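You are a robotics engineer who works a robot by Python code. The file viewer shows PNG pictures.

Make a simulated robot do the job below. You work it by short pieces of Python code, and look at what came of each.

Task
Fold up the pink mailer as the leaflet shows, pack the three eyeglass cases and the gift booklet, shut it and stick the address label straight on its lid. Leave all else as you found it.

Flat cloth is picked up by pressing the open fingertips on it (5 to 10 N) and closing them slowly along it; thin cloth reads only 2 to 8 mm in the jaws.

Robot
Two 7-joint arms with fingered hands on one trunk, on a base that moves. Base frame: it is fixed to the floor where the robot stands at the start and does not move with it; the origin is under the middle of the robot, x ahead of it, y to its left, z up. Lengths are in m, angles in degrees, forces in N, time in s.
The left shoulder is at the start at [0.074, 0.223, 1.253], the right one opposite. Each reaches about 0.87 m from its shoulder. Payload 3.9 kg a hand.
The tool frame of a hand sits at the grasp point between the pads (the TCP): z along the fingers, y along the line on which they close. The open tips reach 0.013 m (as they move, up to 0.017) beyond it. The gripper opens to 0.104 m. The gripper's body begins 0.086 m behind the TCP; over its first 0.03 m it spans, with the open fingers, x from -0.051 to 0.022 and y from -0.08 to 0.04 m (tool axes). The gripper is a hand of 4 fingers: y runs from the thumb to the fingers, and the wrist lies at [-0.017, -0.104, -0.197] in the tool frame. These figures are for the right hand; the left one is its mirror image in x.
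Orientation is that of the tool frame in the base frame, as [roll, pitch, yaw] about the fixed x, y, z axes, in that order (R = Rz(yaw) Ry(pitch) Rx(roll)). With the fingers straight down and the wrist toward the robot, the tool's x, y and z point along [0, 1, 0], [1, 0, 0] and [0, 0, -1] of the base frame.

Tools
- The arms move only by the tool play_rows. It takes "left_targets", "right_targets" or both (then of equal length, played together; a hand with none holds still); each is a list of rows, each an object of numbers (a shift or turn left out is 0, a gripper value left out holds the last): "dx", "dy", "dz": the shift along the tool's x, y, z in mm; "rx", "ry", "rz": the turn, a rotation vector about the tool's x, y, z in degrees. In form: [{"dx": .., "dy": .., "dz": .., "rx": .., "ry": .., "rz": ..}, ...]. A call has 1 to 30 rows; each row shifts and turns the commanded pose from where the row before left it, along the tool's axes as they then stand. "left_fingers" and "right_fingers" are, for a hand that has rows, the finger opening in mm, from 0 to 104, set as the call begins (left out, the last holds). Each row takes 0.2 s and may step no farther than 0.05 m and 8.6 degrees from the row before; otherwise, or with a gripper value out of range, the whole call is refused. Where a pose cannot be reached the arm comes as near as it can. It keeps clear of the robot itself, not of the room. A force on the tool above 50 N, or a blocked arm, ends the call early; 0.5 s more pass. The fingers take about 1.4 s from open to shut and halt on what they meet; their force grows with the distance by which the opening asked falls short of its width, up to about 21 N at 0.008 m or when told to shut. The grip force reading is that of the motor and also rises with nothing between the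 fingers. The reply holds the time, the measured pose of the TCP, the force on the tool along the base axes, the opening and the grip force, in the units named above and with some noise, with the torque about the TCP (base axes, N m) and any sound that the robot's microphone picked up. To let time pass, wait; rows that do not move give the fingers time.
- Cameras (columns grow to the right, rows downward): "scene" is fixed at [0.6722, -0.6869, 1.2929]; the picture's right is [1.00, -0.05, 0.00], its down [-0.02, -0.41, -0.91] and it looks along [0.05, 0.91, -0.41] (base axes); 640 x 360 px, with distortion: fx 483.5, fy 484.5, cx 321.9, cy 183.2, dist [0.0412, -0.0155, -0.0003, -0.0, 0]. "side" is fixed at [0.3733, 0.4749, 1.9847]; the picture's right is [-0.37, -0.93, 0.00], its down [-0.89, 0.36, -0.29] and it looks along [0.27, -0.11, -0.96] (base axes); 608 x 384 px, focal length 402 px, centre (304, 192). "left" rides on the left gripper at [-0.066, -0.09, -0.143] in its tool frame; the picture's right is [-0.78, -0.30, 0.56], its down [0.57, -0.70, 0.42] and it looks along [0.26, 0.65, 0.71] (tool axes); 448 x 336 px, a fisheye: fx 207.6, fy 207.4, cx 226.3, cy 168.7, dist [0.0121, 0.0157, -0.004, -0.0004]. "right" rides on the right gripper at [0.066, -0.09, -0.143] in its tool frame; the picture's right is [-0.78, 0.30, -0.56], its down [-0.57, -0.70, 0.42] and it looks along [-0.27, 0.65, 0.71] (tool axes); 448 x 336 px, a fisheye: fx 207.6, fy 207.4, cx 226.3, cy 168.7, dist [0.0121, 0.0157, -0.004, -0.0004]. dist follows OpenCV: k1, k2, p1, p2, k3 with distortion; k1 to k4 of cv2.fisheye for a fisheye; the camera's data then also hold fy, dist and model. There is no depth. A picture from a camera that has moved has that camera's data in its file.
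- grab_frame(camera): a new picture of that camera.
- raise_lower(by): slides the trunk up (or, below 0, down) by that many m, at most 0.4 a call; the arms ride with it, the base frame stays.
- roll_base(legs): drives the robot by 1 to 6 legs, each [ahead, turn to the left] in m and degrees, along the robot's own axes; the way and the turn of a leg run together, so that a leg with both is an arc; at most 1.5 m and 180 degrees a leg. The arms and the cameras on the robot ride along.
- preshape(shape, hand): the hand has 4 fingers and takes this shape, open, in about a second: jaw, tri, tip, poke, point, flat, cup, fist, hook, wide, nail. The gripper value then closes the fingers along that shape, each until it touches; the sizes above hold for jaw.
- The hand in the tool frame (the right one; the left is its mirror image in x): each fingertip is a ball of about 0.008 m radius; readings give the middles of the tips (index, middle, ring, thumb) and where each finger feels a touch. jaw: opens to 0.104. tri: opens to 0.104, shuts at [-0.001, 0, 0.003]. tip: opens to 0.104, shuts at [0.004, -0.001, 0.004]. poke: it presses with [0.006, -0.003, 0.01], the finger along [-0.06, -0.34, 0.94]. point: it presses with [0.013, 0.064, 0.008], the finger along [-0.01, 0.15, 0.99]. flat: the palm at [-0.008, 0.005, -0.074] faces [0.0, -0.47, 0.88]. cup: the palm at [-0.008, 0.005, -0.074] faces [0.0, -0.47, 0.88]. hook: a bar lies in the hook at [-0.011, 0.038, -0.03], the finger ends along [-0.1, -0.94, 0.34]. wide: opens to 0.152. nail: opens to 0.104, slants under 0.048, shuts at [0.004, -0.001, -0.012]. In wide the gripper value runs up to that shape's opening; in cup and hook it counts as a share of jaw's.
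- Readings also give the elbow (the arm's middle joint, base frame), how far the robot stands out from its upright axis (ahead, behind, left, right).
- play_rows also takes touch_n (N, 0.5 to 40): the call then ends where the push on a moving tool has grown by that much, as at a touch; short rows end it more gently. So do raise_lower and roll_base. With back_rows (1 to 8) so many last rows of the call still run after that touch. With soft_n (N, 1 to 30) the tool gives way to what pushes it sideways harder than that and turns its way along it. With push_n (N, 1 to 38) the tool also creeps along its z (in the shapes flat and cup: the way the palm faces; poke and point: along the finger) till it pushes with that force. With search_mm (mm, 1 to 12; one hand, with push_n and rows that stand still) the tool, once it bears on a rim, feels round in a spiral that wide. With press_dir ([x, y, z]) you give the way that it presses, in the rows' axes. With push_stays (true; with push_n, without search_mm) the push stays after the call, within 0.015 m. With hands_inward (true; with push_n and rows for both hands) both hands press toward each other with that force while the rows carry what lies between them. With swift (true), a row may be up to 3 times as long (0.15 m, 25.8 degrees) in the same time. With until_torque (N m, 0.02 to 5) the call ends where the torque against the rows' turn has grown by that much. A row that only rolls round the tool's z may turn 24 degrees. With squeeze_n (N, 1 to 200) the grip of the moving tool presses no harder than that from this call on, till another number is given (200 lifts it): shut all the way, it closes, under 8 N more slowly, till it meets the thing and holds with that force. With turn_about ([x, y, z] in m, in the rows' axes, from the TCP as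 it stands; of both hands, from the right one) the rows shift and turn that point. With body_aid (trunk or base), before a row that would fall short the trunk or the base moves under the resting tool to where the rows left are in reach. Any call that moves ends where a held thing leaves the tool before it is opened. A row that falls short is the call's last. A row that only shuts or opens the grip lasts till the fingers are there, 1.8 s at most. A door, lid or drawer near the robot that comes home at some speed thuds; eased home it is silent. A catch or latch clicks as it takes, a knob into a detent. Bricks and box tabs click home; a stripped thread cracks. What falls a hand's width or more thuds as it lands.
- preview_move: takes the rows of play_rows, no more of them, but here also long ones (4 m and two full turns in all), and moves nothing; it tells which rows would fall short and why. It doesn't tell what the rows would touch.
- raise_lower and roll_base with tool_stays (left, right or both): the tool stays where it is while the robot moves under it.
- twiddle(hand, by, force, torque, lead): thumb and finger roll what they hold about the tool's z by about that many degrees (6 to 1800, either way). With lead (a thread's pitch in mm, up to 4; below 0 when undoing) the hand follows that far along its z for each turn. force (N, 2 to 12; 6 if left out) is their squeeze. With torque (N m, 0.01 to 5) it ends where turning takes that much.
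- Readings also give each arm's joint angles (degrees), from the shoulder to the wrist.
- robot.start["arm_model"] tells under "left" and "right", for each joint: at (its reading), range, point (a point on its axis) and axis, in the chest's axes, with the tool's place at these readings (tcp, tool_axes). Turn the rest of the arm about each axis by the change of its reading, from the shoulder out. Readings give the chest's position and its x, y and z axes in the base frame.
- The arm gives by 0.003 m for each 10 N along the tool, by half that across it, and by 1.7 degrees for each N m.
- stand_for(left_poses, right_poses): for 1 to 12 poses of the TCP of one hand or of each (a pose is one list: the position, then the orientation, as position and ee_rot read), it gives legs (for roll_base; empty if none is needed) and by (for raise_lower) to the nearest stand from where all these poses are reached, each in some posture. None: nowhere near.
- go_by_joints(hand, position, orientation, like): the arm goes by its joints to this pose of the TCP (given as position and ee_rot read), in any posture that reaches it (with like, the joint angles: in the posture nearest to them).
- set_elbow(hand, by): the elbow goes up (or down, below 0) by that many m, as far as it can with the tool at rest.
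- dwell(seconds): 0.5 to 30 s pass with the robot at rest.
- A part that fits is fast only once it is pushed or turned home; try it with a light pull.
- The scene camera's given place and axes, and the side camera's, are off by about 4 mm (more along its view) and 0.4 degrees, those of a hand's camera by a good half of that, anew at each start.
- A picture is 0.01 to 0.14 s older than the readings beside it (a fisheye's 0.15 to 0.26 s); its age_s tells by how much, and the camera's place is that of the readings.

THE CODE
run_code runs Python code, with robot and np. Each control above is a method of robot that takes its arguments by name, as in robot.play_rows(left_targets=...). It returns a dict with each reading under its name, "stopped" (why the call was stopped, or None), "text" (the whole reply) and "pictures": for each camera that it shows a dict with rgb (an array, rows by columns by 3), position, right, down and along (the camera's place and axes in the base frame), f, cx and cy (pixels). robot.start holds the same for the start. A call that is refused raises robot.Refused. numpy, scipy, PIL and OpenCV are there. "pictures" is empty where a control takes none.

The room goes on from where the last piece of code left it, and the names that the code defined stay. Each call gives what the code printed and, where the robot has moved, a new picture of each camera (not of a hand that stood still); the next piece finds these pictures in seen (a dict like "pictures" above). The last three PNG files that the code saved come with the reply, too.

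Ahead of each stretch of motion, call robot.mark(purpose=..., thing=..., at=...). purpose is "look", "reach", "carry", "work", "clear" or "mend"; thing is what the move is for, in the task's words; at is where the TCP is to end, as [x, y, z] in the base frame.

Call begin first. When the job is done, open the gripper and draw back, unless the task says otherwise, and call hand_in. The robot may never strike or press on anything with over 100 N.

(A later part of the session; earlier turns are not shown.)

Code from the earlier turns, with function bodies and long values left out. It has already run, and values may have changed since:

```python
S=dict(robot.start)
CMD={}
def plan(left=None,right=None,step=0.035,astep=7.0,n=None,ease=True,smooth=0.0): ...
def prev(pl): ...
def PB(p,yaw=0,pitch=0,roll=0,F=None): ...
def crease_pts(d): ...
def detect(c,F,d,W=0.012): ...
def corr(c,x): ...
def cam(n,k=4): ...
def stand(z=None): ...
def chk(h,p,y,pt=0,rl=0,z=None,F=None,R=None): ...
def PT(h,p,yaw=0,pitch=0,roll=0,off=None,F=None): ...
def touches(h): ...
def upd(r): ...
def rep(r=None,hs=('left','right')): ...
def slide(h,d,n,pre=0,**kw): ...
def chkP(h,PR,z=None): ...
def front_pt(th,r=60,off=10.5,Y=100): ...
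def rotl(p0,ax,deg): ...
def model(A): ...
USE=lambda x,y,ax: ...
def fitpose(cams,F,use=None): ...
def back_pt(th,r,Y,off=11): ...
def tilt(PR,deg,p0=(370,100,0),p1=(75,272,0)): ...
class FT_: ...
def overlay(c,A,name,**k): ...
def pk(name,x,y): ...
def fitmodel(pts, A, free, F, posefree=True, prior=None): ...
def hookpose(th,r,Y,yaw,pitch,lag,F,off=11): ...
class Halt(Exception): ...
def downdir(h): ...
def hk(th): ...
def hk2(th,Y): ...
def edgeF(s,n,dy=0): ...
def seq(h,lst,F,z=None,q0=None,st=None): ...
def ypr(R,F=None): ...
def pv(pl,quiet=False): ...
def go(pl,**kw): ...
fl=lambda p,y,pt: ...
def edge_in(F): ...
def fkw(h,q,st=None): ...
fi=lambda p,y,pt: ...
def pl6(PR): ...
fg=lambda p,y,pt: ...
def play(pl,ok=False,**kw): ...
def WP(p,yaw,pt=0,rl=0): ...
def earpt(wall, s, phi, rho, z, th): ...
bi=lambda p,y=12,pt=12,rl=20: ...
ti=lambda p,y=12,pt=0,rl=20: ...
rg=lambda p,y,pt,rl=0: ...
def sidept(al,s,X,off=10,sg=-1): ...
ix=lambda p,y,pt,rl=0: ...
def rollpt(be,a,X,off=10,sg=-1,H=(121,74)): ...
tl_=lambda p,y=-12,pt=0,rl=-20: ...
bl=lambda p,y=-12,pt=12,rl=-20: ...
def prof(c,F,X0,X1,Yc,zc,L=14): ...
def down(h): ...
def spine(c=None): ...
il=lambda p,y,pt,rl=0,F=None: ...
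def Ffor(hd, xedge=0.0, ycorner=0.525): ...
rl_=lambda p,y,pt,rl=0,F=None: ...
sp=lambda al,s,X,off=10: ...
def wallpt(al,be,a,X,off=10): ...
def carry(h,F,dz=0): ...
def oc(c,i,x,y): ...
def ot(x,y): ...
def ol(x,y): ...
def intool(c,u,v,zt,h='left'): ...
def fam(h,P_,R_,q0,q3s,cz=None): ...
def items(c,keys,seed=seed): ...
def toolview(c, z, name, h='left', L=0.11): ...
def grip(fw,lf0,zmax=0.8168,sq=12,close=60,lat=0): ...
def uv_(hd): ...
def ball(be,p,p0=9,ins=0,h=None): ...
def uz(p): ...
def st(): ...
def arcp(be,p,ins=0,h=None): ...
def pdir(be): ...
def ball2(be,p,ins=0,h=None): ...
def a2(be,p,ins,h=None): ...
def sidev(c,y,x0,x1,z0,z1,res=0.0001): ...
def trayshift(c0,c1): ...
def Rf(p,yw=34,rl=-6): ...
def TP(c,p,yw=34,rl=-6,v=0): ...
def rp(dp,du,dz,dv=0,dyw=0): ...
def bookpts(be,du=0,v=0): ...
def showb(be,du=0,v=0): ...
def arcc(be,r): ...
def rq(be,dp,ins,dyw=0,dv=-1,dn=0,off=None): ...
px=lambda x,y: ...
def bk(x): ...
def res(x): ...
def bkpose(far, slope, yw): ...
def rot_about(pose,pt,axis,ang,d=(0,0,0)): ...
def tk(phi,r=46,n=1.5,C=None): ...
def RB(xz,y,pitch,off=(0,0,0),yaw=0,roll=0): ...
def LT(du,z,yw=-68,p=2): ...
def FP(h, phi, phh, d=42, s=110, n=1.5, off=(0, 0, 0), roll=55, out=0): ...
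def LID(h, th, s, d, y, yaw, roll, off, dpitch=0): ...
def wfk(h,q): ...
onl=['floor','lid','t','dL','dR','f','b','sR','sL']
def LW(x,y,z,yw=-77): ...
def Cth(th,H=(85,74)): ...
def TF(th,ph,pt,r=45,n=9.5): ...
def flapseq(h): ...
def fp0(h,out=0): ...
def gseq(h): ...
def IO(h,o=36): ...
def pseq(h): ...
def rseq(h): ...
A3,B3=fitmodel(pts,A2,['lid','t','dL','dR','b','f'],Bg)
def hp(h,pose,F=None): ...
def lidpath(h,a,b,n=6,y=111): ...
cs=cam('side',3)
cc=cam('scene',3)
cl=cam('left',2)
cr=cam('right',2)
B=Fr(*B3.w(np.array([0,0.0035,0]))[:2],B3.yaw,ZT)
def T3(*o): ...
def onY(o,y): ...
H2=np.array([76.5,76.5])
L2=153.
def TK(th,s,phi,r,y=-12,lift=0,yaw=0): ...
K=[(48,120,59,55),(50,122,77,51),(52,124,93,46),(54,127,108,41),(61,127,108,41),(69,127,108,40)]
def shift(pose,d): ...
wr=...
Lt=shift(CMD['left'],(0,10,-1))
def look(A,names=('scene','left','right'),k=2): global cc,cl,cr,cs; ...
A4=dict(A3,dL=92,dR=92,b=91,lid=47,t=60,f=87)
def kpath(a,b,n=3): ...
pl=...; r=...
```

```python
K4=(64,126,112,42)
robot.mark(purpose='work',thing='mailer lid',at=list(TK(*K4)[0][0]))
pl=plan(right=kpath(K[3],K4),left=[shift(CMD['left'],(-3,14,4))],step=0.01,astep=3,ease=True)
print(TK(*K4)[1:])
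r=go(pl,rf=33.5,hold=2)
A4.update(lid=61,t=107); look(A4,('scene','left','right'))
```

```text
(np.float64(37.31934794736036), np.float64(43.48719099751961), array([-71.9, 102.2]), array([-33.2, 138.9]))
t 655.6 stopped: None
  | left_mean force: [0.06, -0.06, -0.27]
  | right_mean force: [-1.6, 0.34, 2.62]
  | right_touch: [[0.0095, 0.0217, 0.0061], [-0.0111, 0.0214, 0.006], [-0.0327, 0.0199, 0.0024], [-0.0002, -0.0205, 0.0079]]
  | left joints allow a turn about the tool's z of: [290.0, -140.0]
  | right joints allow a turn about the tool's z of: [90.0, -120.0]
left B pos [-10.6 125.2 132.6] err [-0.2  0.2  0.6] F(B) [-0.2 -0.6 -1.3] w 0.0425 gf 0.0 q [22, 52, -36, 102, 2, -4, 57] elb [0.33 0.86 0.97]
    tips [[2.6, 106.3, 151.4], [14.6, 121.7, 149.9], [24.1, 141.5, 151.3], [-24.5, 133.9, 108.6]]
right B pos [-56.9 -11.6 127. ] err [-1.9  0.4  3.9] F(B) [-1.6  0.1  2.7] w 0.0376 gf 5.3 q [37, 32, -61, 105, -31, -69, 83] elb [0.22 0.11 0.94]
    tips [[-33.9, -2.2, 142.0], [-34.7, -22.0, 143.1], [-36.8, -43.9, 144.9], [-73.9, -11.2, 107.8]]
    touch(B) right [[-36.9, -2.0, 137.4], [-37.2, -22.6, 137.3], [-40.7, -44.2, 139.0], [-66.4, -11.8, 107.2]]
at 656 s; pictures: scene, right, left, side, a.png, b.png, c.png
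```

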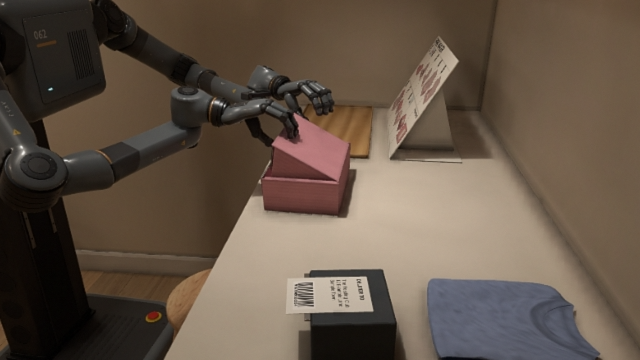

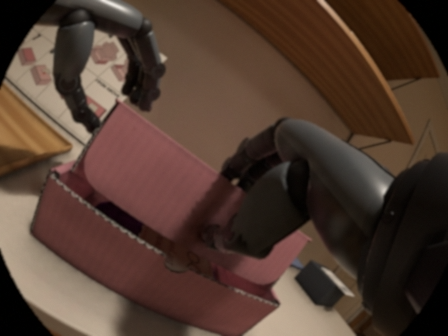

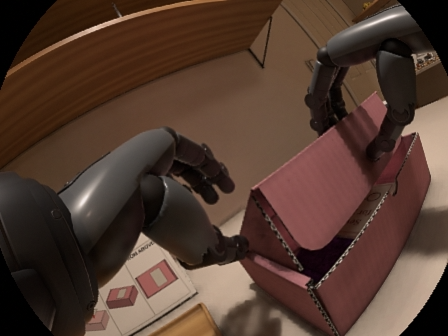

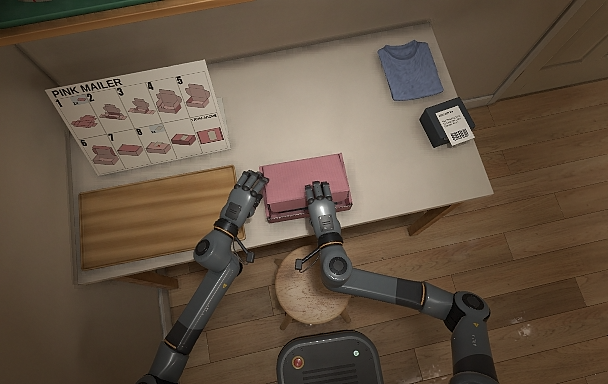

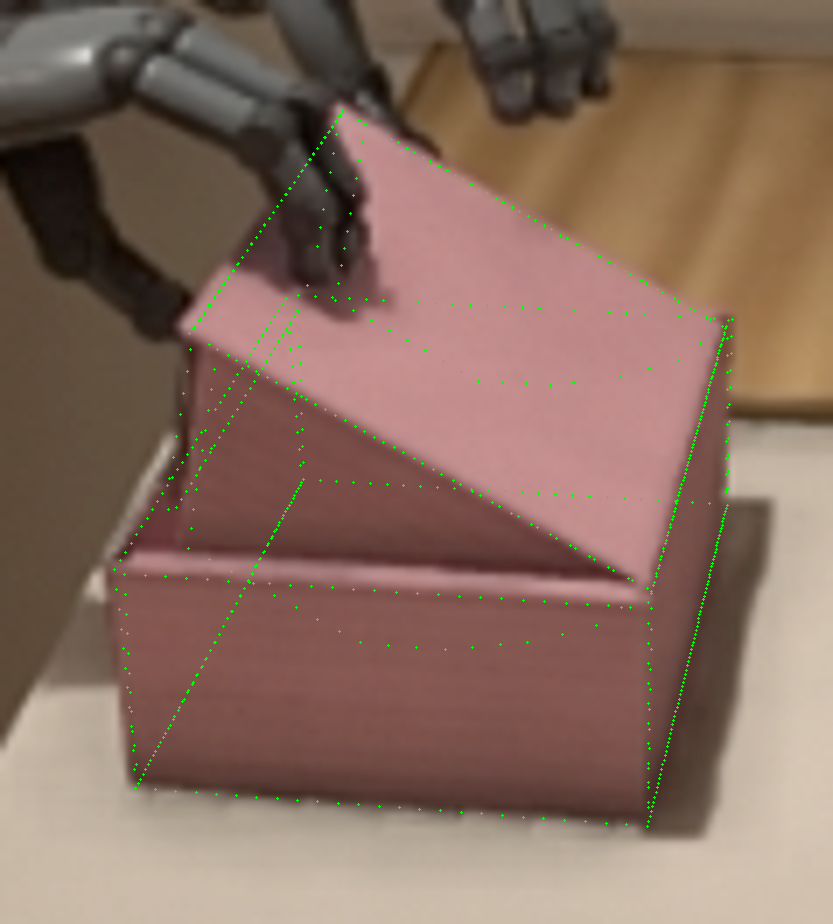

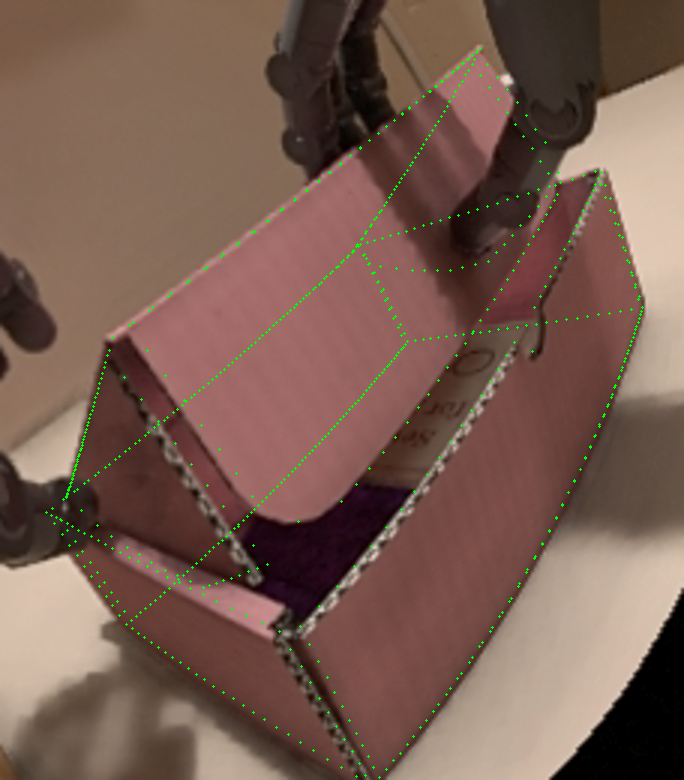

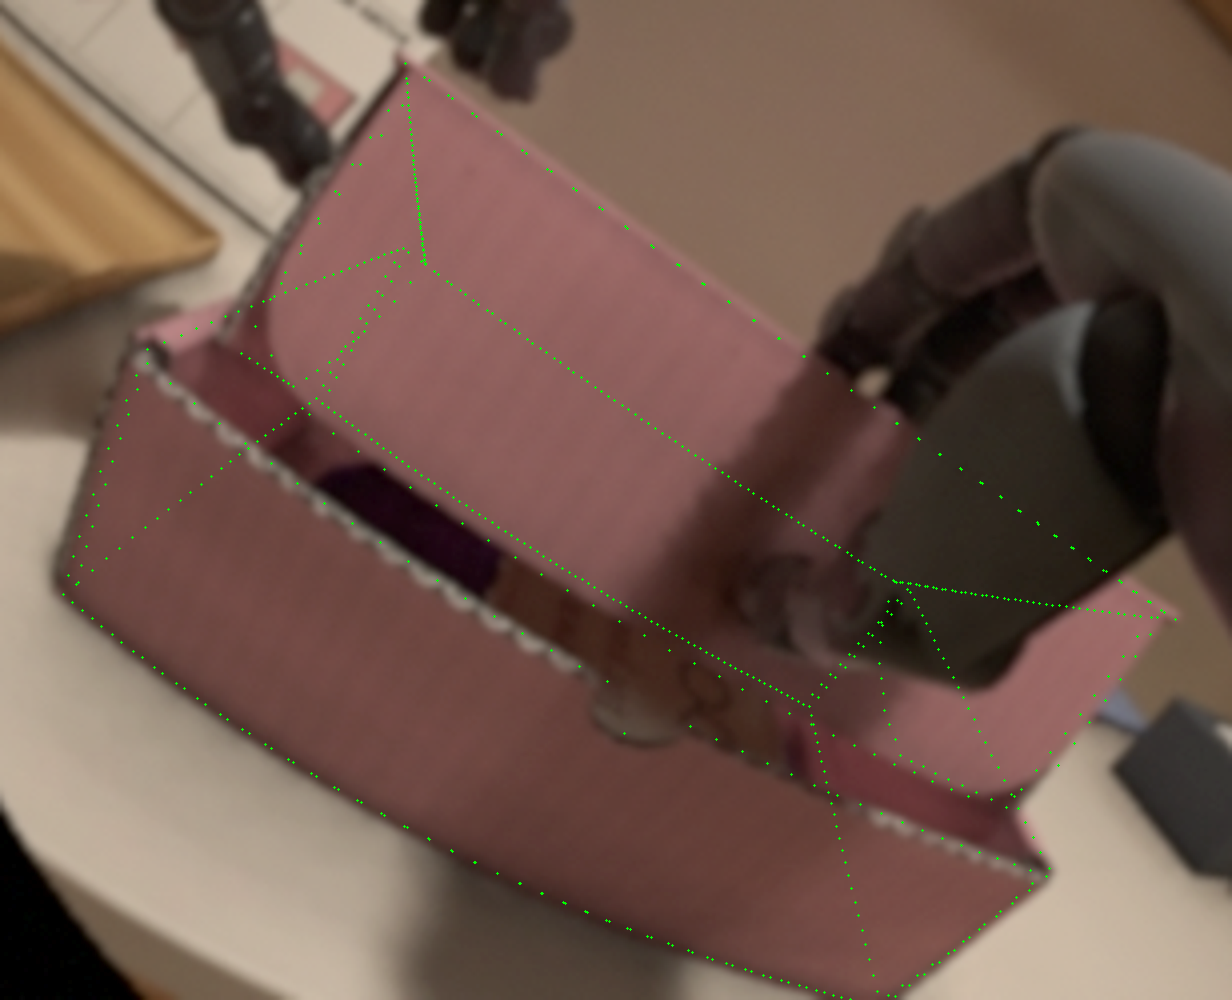

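```python
K5=(71.5,126,112,41)
robot.mark(purpose='work',thing='mailer lid',at=list(TK(*K5)[0][0]))
pl=plan(right=kpath(K4,K5),step=0.01,astep=3,ease=True)
r=go(pl,hold=2)
A4.update(lid=68.5,t=108); look(A4,('scene','left','right'))
```

```text
t 657.3 stopped: None
  | left_mean force: [-0.05, 0.15, 0.06]
  | right_mean force: [-0.6, 0.59, 2.6]
  | right_touch: [[0.0091, 0.0209, 0.0059], [-0.0105, 0.0211, 0.0062], -, [0.0004, -0.0218, 0.0083]]
  | right joints allow a turn about the tool's z of: [80.0, -200.0]
right B pos [-61.1 -12.3 109.2] err [-1.2 -0.3  3.1] F(B) [-1.3 -0.3  0.7] w 0.0368 gf 5.2 q [34, 32, -64, 101, -44, -66, 92] elb [0.21 0.1  0.93]
    tips [[-40.1, -2.8, 126.8], [-40.9, -22.6, 127.9], [-44.3, -44.6, 130.0], [-75.0, -12.0, 89.2]]
    touch(B) right [[-43.2, -3.1, 121.4], [-42.8, -22.7, 121.4], None, [-68.7, -12.0, 87.2]]
at 657 s; pictures: scene, right, side, a.png, b.png, c.png
```

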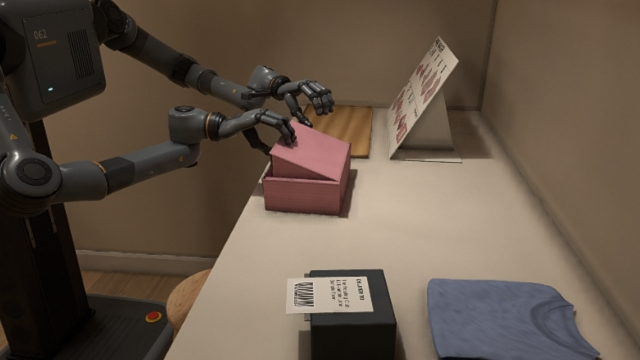

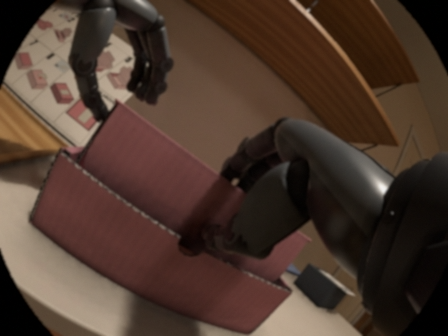

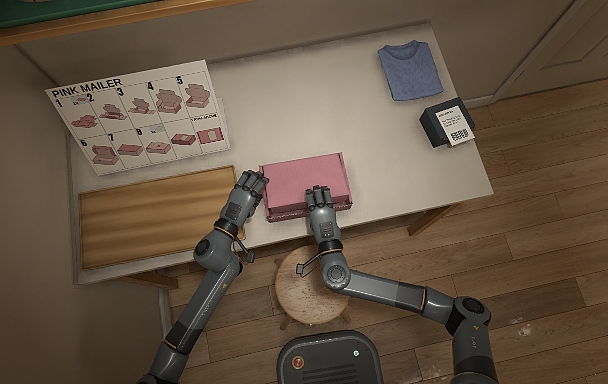

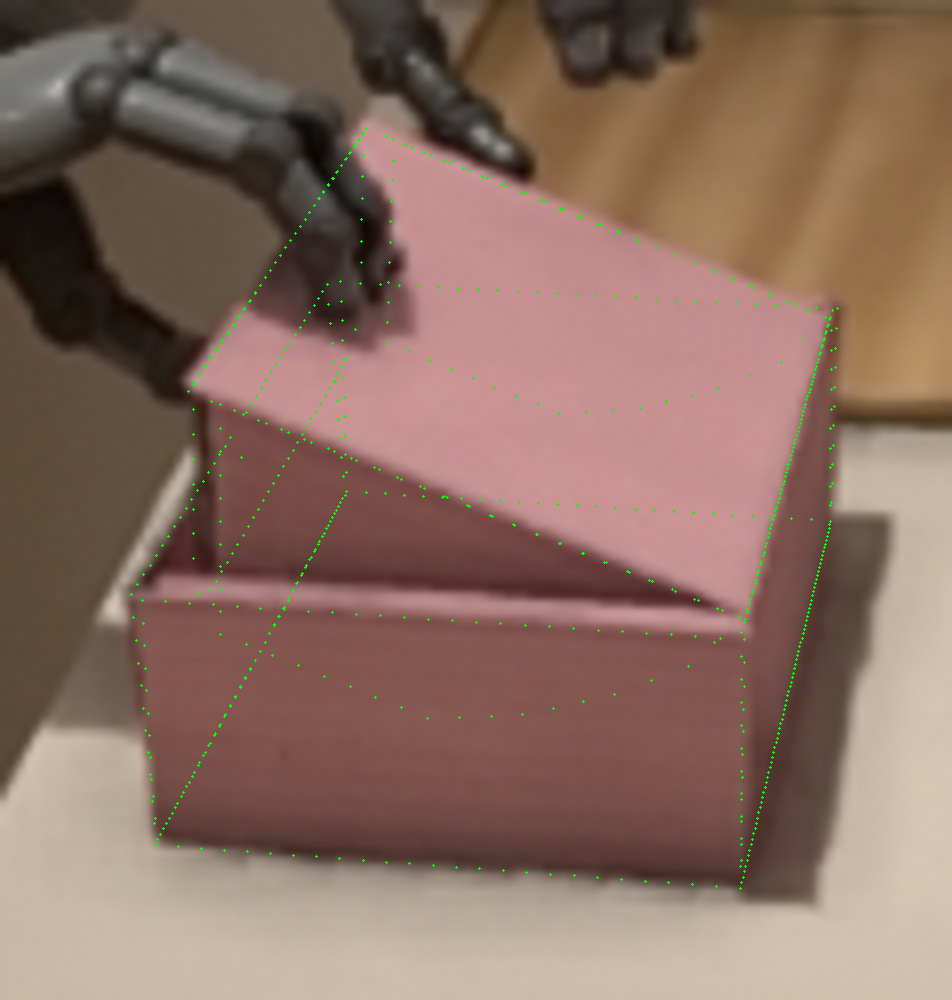

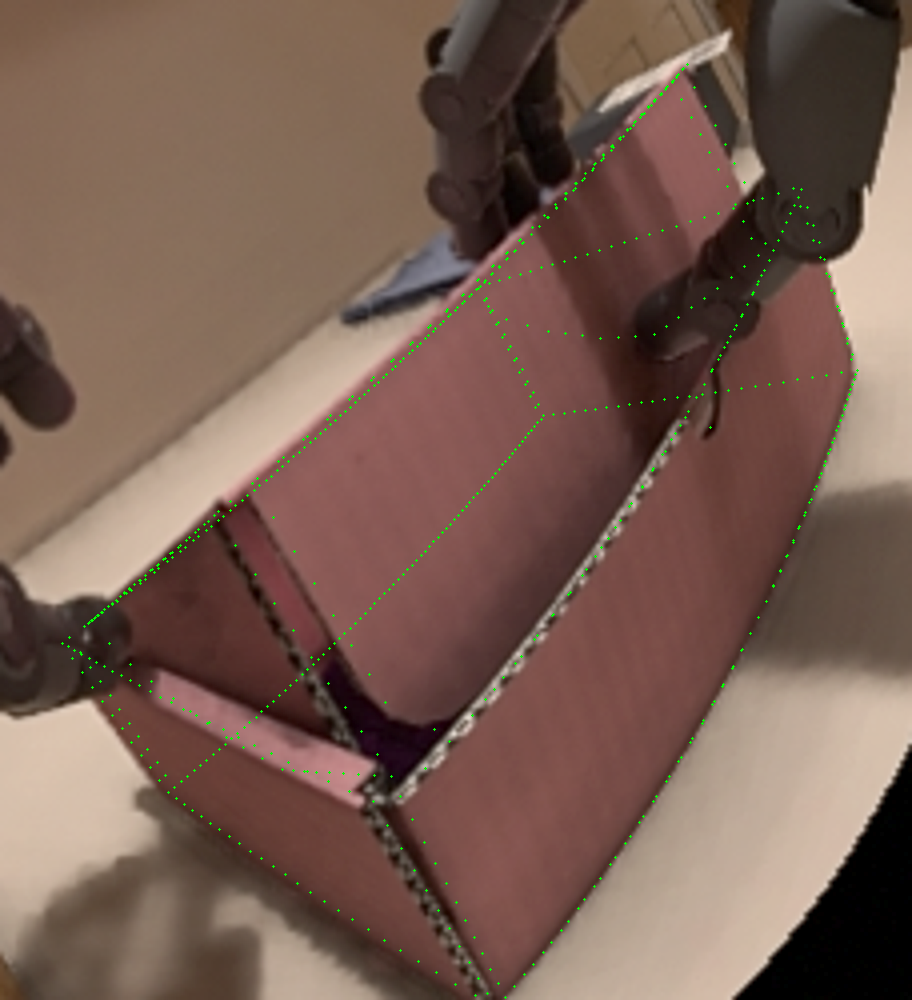

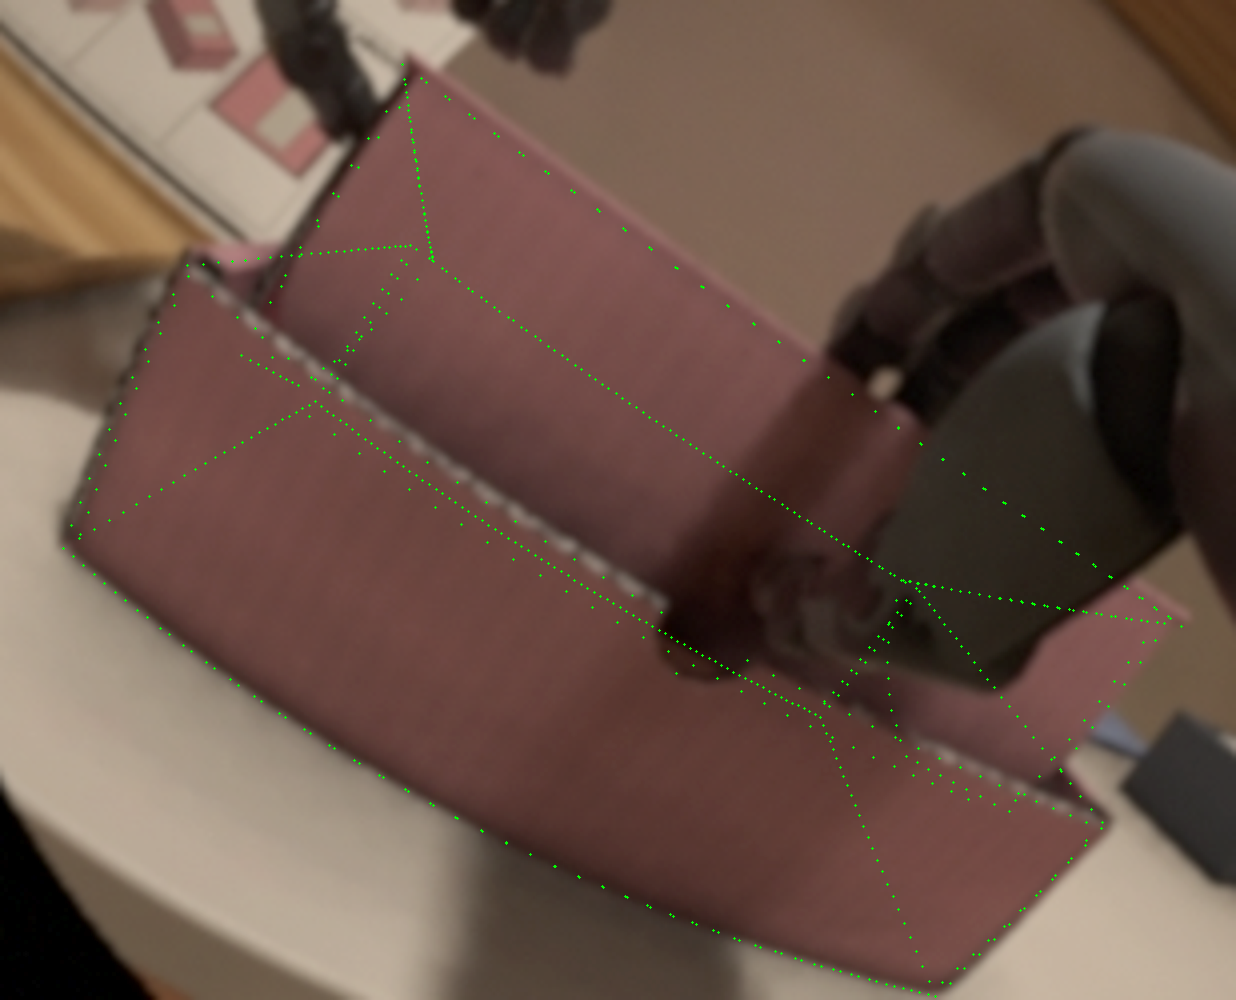

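```python
H2=np.array([78.,76.5])
def FL(th,s,pitch,y=-12,o=40,lift=0):
    t=np.radians(th); I=H2+s*np.array([-np.sin(t),np.cos(t)])+8*np.array([np.cos(t),np.sin(t)])
    return PT('right',(I[0],y,I[1]+lift),0,pitch,0,off=(0,o/2000+0.008,0.004))
robot.mark(purpose='work',thing='mailer lid',at=list(FL(90,130,10)[0]))
w=[FL(73,128,44),FL(75.5,129,35),FL(79,130,24),FL(84,131,14),FL(88,131,11)]
pl=plan(right=w,step=0.012,astep=6,smooth=0.3)
for P,R in pl['right']: print([(B.b(P+R@np.array(o))*1000).round() for o in (IO('right',40),(0,-0.028,0.003),(0,-0.045,-0.012))])
r=go(pl,rf=40,hold=2,ok=True)
A4.update(lid=85,t=92); look(A4,('scene','left','right'))
```

```text
[array([-40.,  -2., 123.]), array([-79., -12.,  83.]), array([-102.,  -12.,   81.])]
[array([-43.,  -2., 120.]), array([-85., -12.,  84.]), array([-108.,  -12.,   84.])]
[array([-45.,  -2., 117.]), array([-90., -12.,  85.]), array([-113.,  -12.,   87.])]
[array([-46.,  -2., 113.]), array([-95., -12.,  86.]), array([-117.,  -12.,   90.])]
[array([-48.,  -2., 109.]), array([-99., -12.,  87.]), array([-121.,  -12.,   94.])]
[array([-50.,  -2., 103.]), array([-103.,  -12.,   86.]), array([-124.,  -12.,   95.])]
[array([-52.,  -2.,  96.]), array([-106.,  -12.,   84.]), array([-126.,  -12.,   94.])]
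[array([-53.,  -2.,  89.]), array([-108.,  -12.,   79.]), array([-127.,  -12.,   91.])]
t 659.4 stopped: None
  | left_mean force: [-0.13, -0.04, 0.25]
  | right_mean force: [0.51, -1.07, 2.12]
  | right_touch: [-, [-0.0104, 0.0263, 0.0135], -, -]
  | right joints allow a turn about the tool's z of: [60.0, -230.0]
right B pos [-81.5 -12.   92.6] err [-0.6 -0.   4.9] F(B) [ 1.4 -0.9  2.6] w 0.0387 gf 0.1 q [41, 26, -52, 107, 7, -85, 64] elb [0.25 0.12 0.95]
    tips [[-53.0, -2.9, 92.9], [-53.6, -23.4, 94.0], [-54.0, -44.5, 98.0], [-107.3, -12.2, 84.2]]
    touch(B) right [None, [-53.1, -22.3, 84.4], None, None]
at 659 s; pictures: scene, right, side, a.png, b.png, c.png
```

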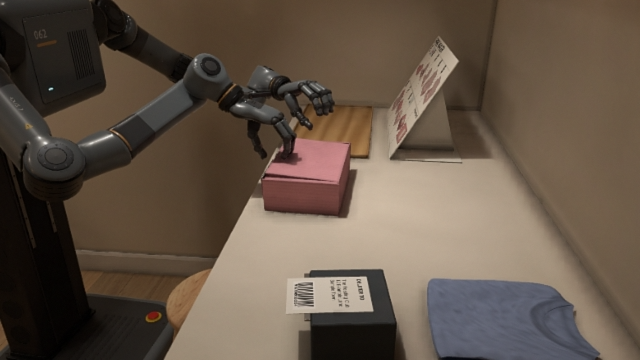

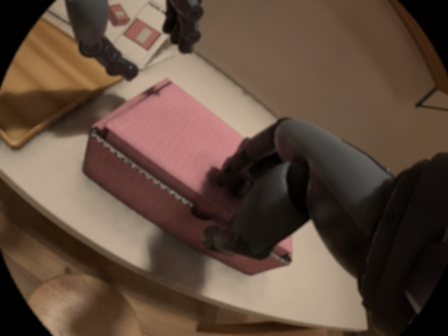

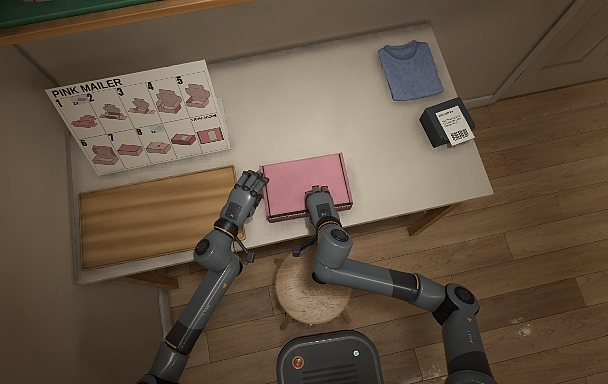

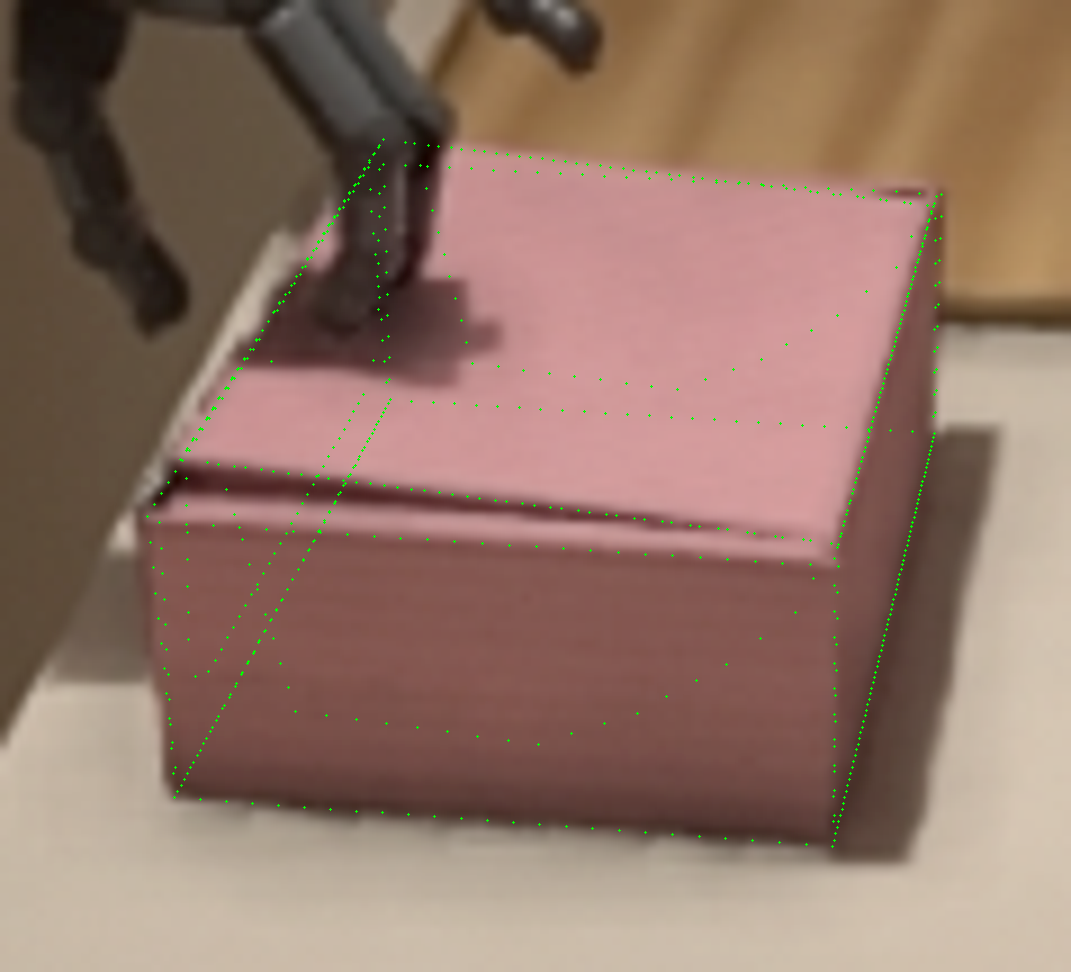

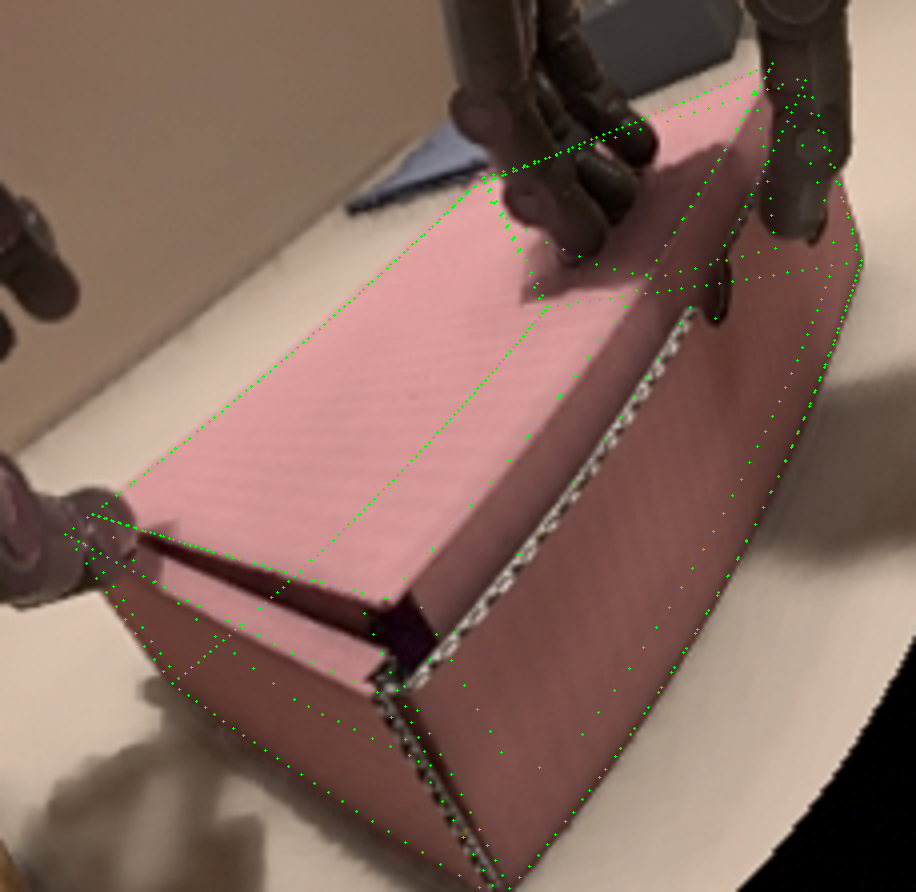

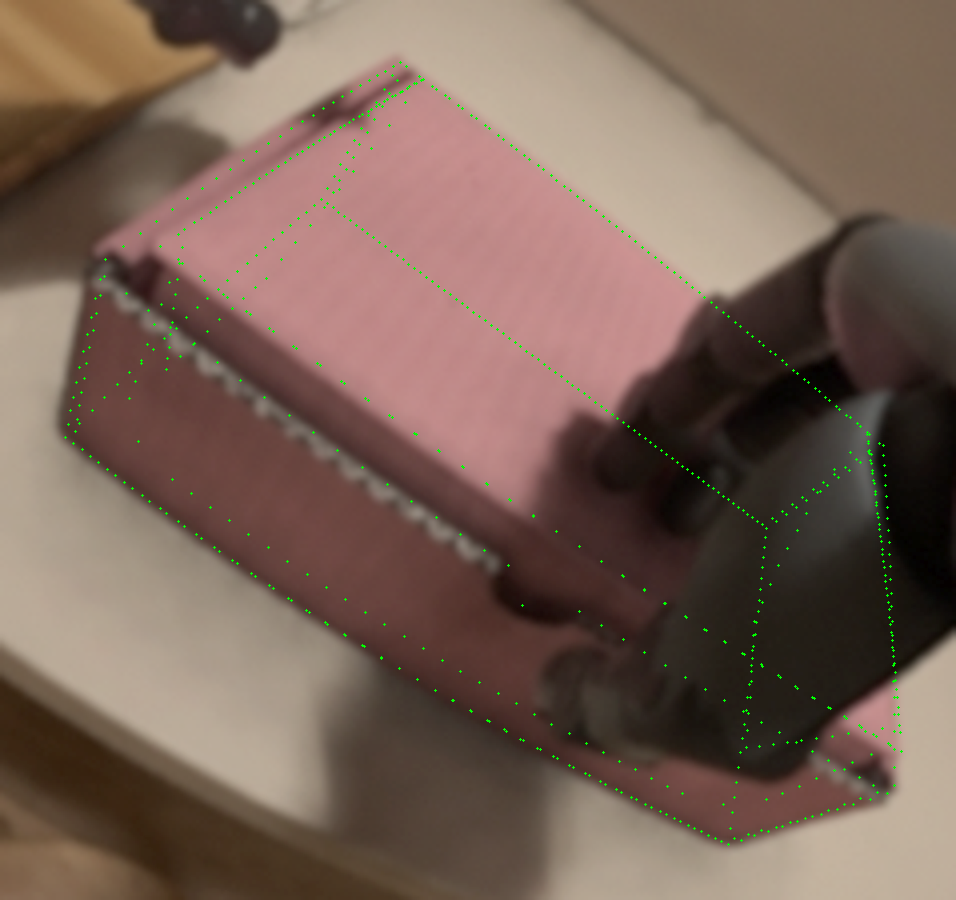

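```python
robot.mark(purpose='work',thing='mailer lid',at=list(FL(90,131,11,lift=-8)[0]))
pl=plan(right=[FL(90,131,11,lift=-10)],step=0.003,ease=False)
r=go(pl,touch_n=6,ok=True); print(r.get('heard'))
A4.update(lid=89,t=90); look(A4,('scene','left','right'))
```

```text
t 661.1 stopped: None
  | right_touch: [[0.0134, 0.0293, 0.0127], -, -, -]
  | right joints allow a turn about the tool's z of: [60.0, -230.0]
right B pos [-83.2 -11.1  78.4] err [-2.   0.9  5.3] F(B) [-1.3 -1.3  6.3] w 0.0387 gf 0.1 q [40, 26, -53, 106, 5, -84, 65] elb [0.24 0.13 0.94]
    tips [[-54.6, -2.0, 79.5], [-55.3, -22.6, 79.8], [-55.8, -43.7, 83.8], [-109.0, -11.3, 69.9]]
    touch(B) right [[-52.0, 2.3, 71.6], None, None, None]
None
at 661 s; pictures: scene, right, side, a.png, b.png, c.png
```

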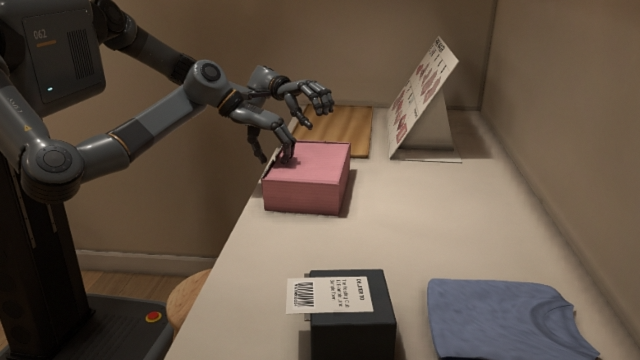

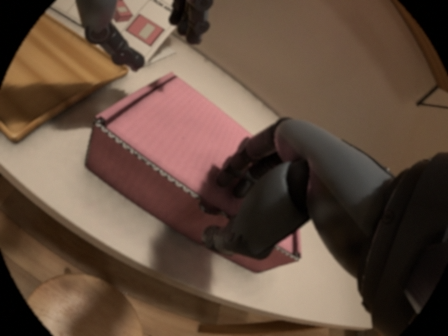

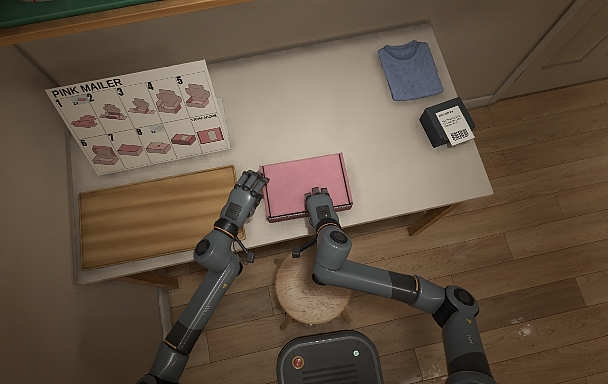

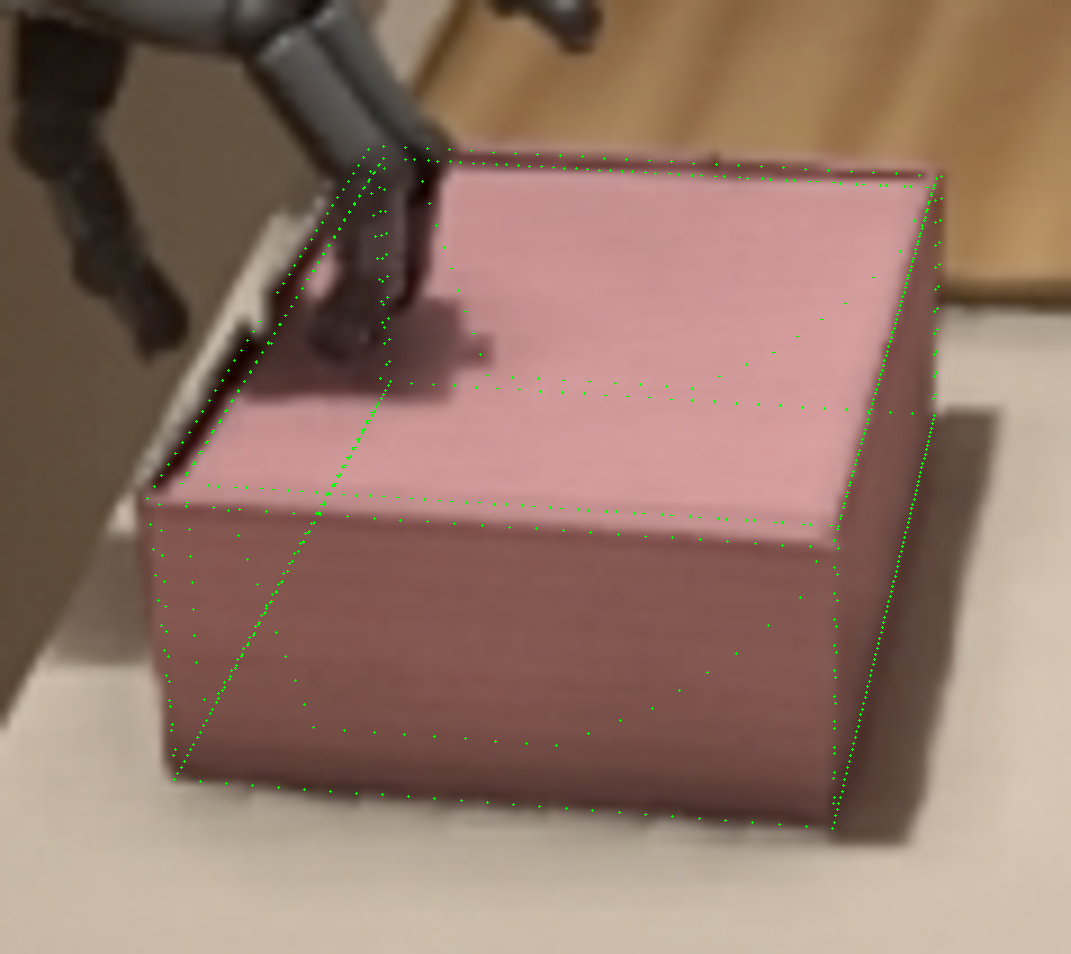

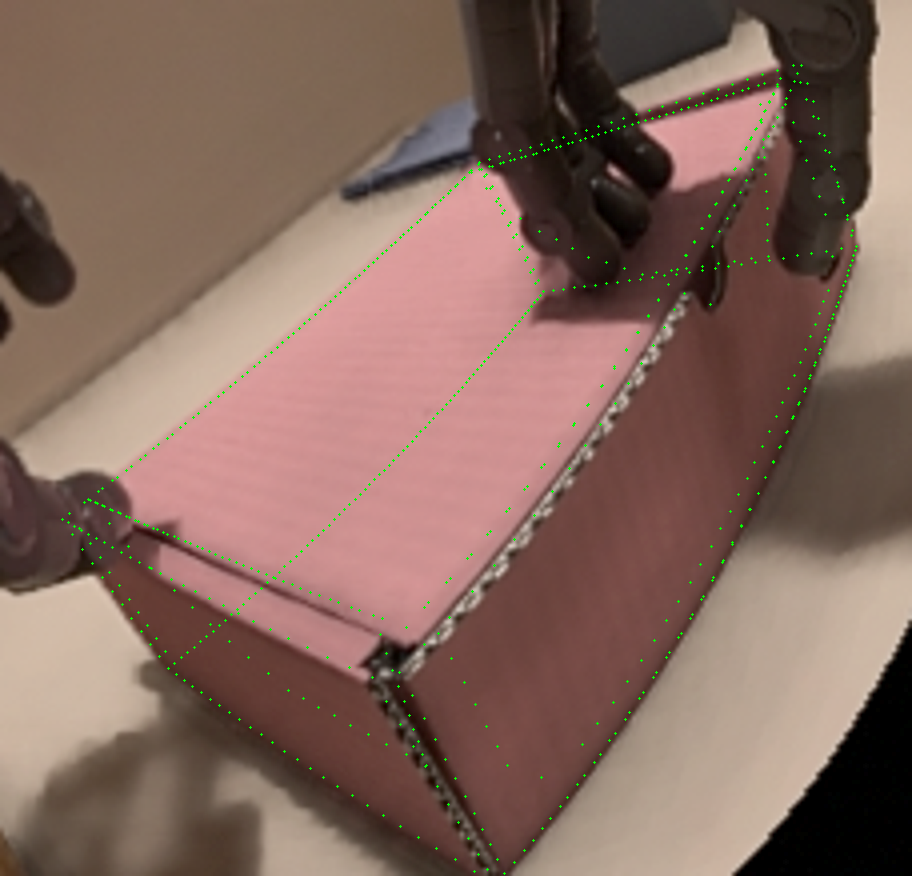

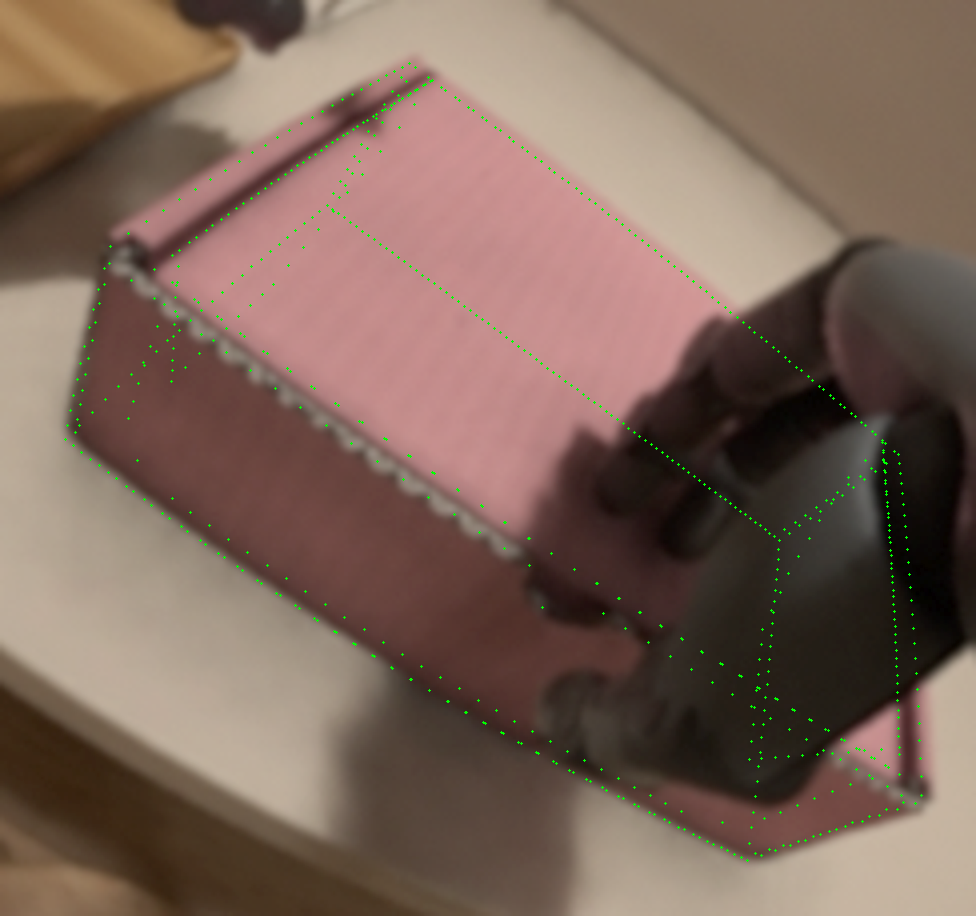

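```python
tgt=shift(CMD['right'],(0,-4,30))
robot.mark(purpose='clear',thing='mailer lid',at=list(tgt[0]))
r=go(plan(right=[tgt],step=0.01),hold=3)
look(A4,('scene','left','right'))
```

```text
t 662.9 stopped: None
  | left_mean force: [0.18, -0.2, 0.06]
  | right_mean force: [-0.12, 0.3, -0.39]
  | right joints allow a turn about the tool's z of: [50.0, -230.0]
right B pos [-81.7 -16.6 106.4] err [-0.4 -0.6  3.3] F(B) [ 0.1 -0.8 -0.8] w 0.0405 gf 0.1 q [42, 26, -50, 109, 8, -87, 63] elb [0.25 0.12 0.95]
    tips [[-54.2, -7.7, 107.6], [-53.8, -28.3, 108.0], [-54.2, -49.2, 111.7], [-110.0, -16.5, 98.5]]
at 663 s; pictures: scene, right, side, a.png, b.png, c.png
```

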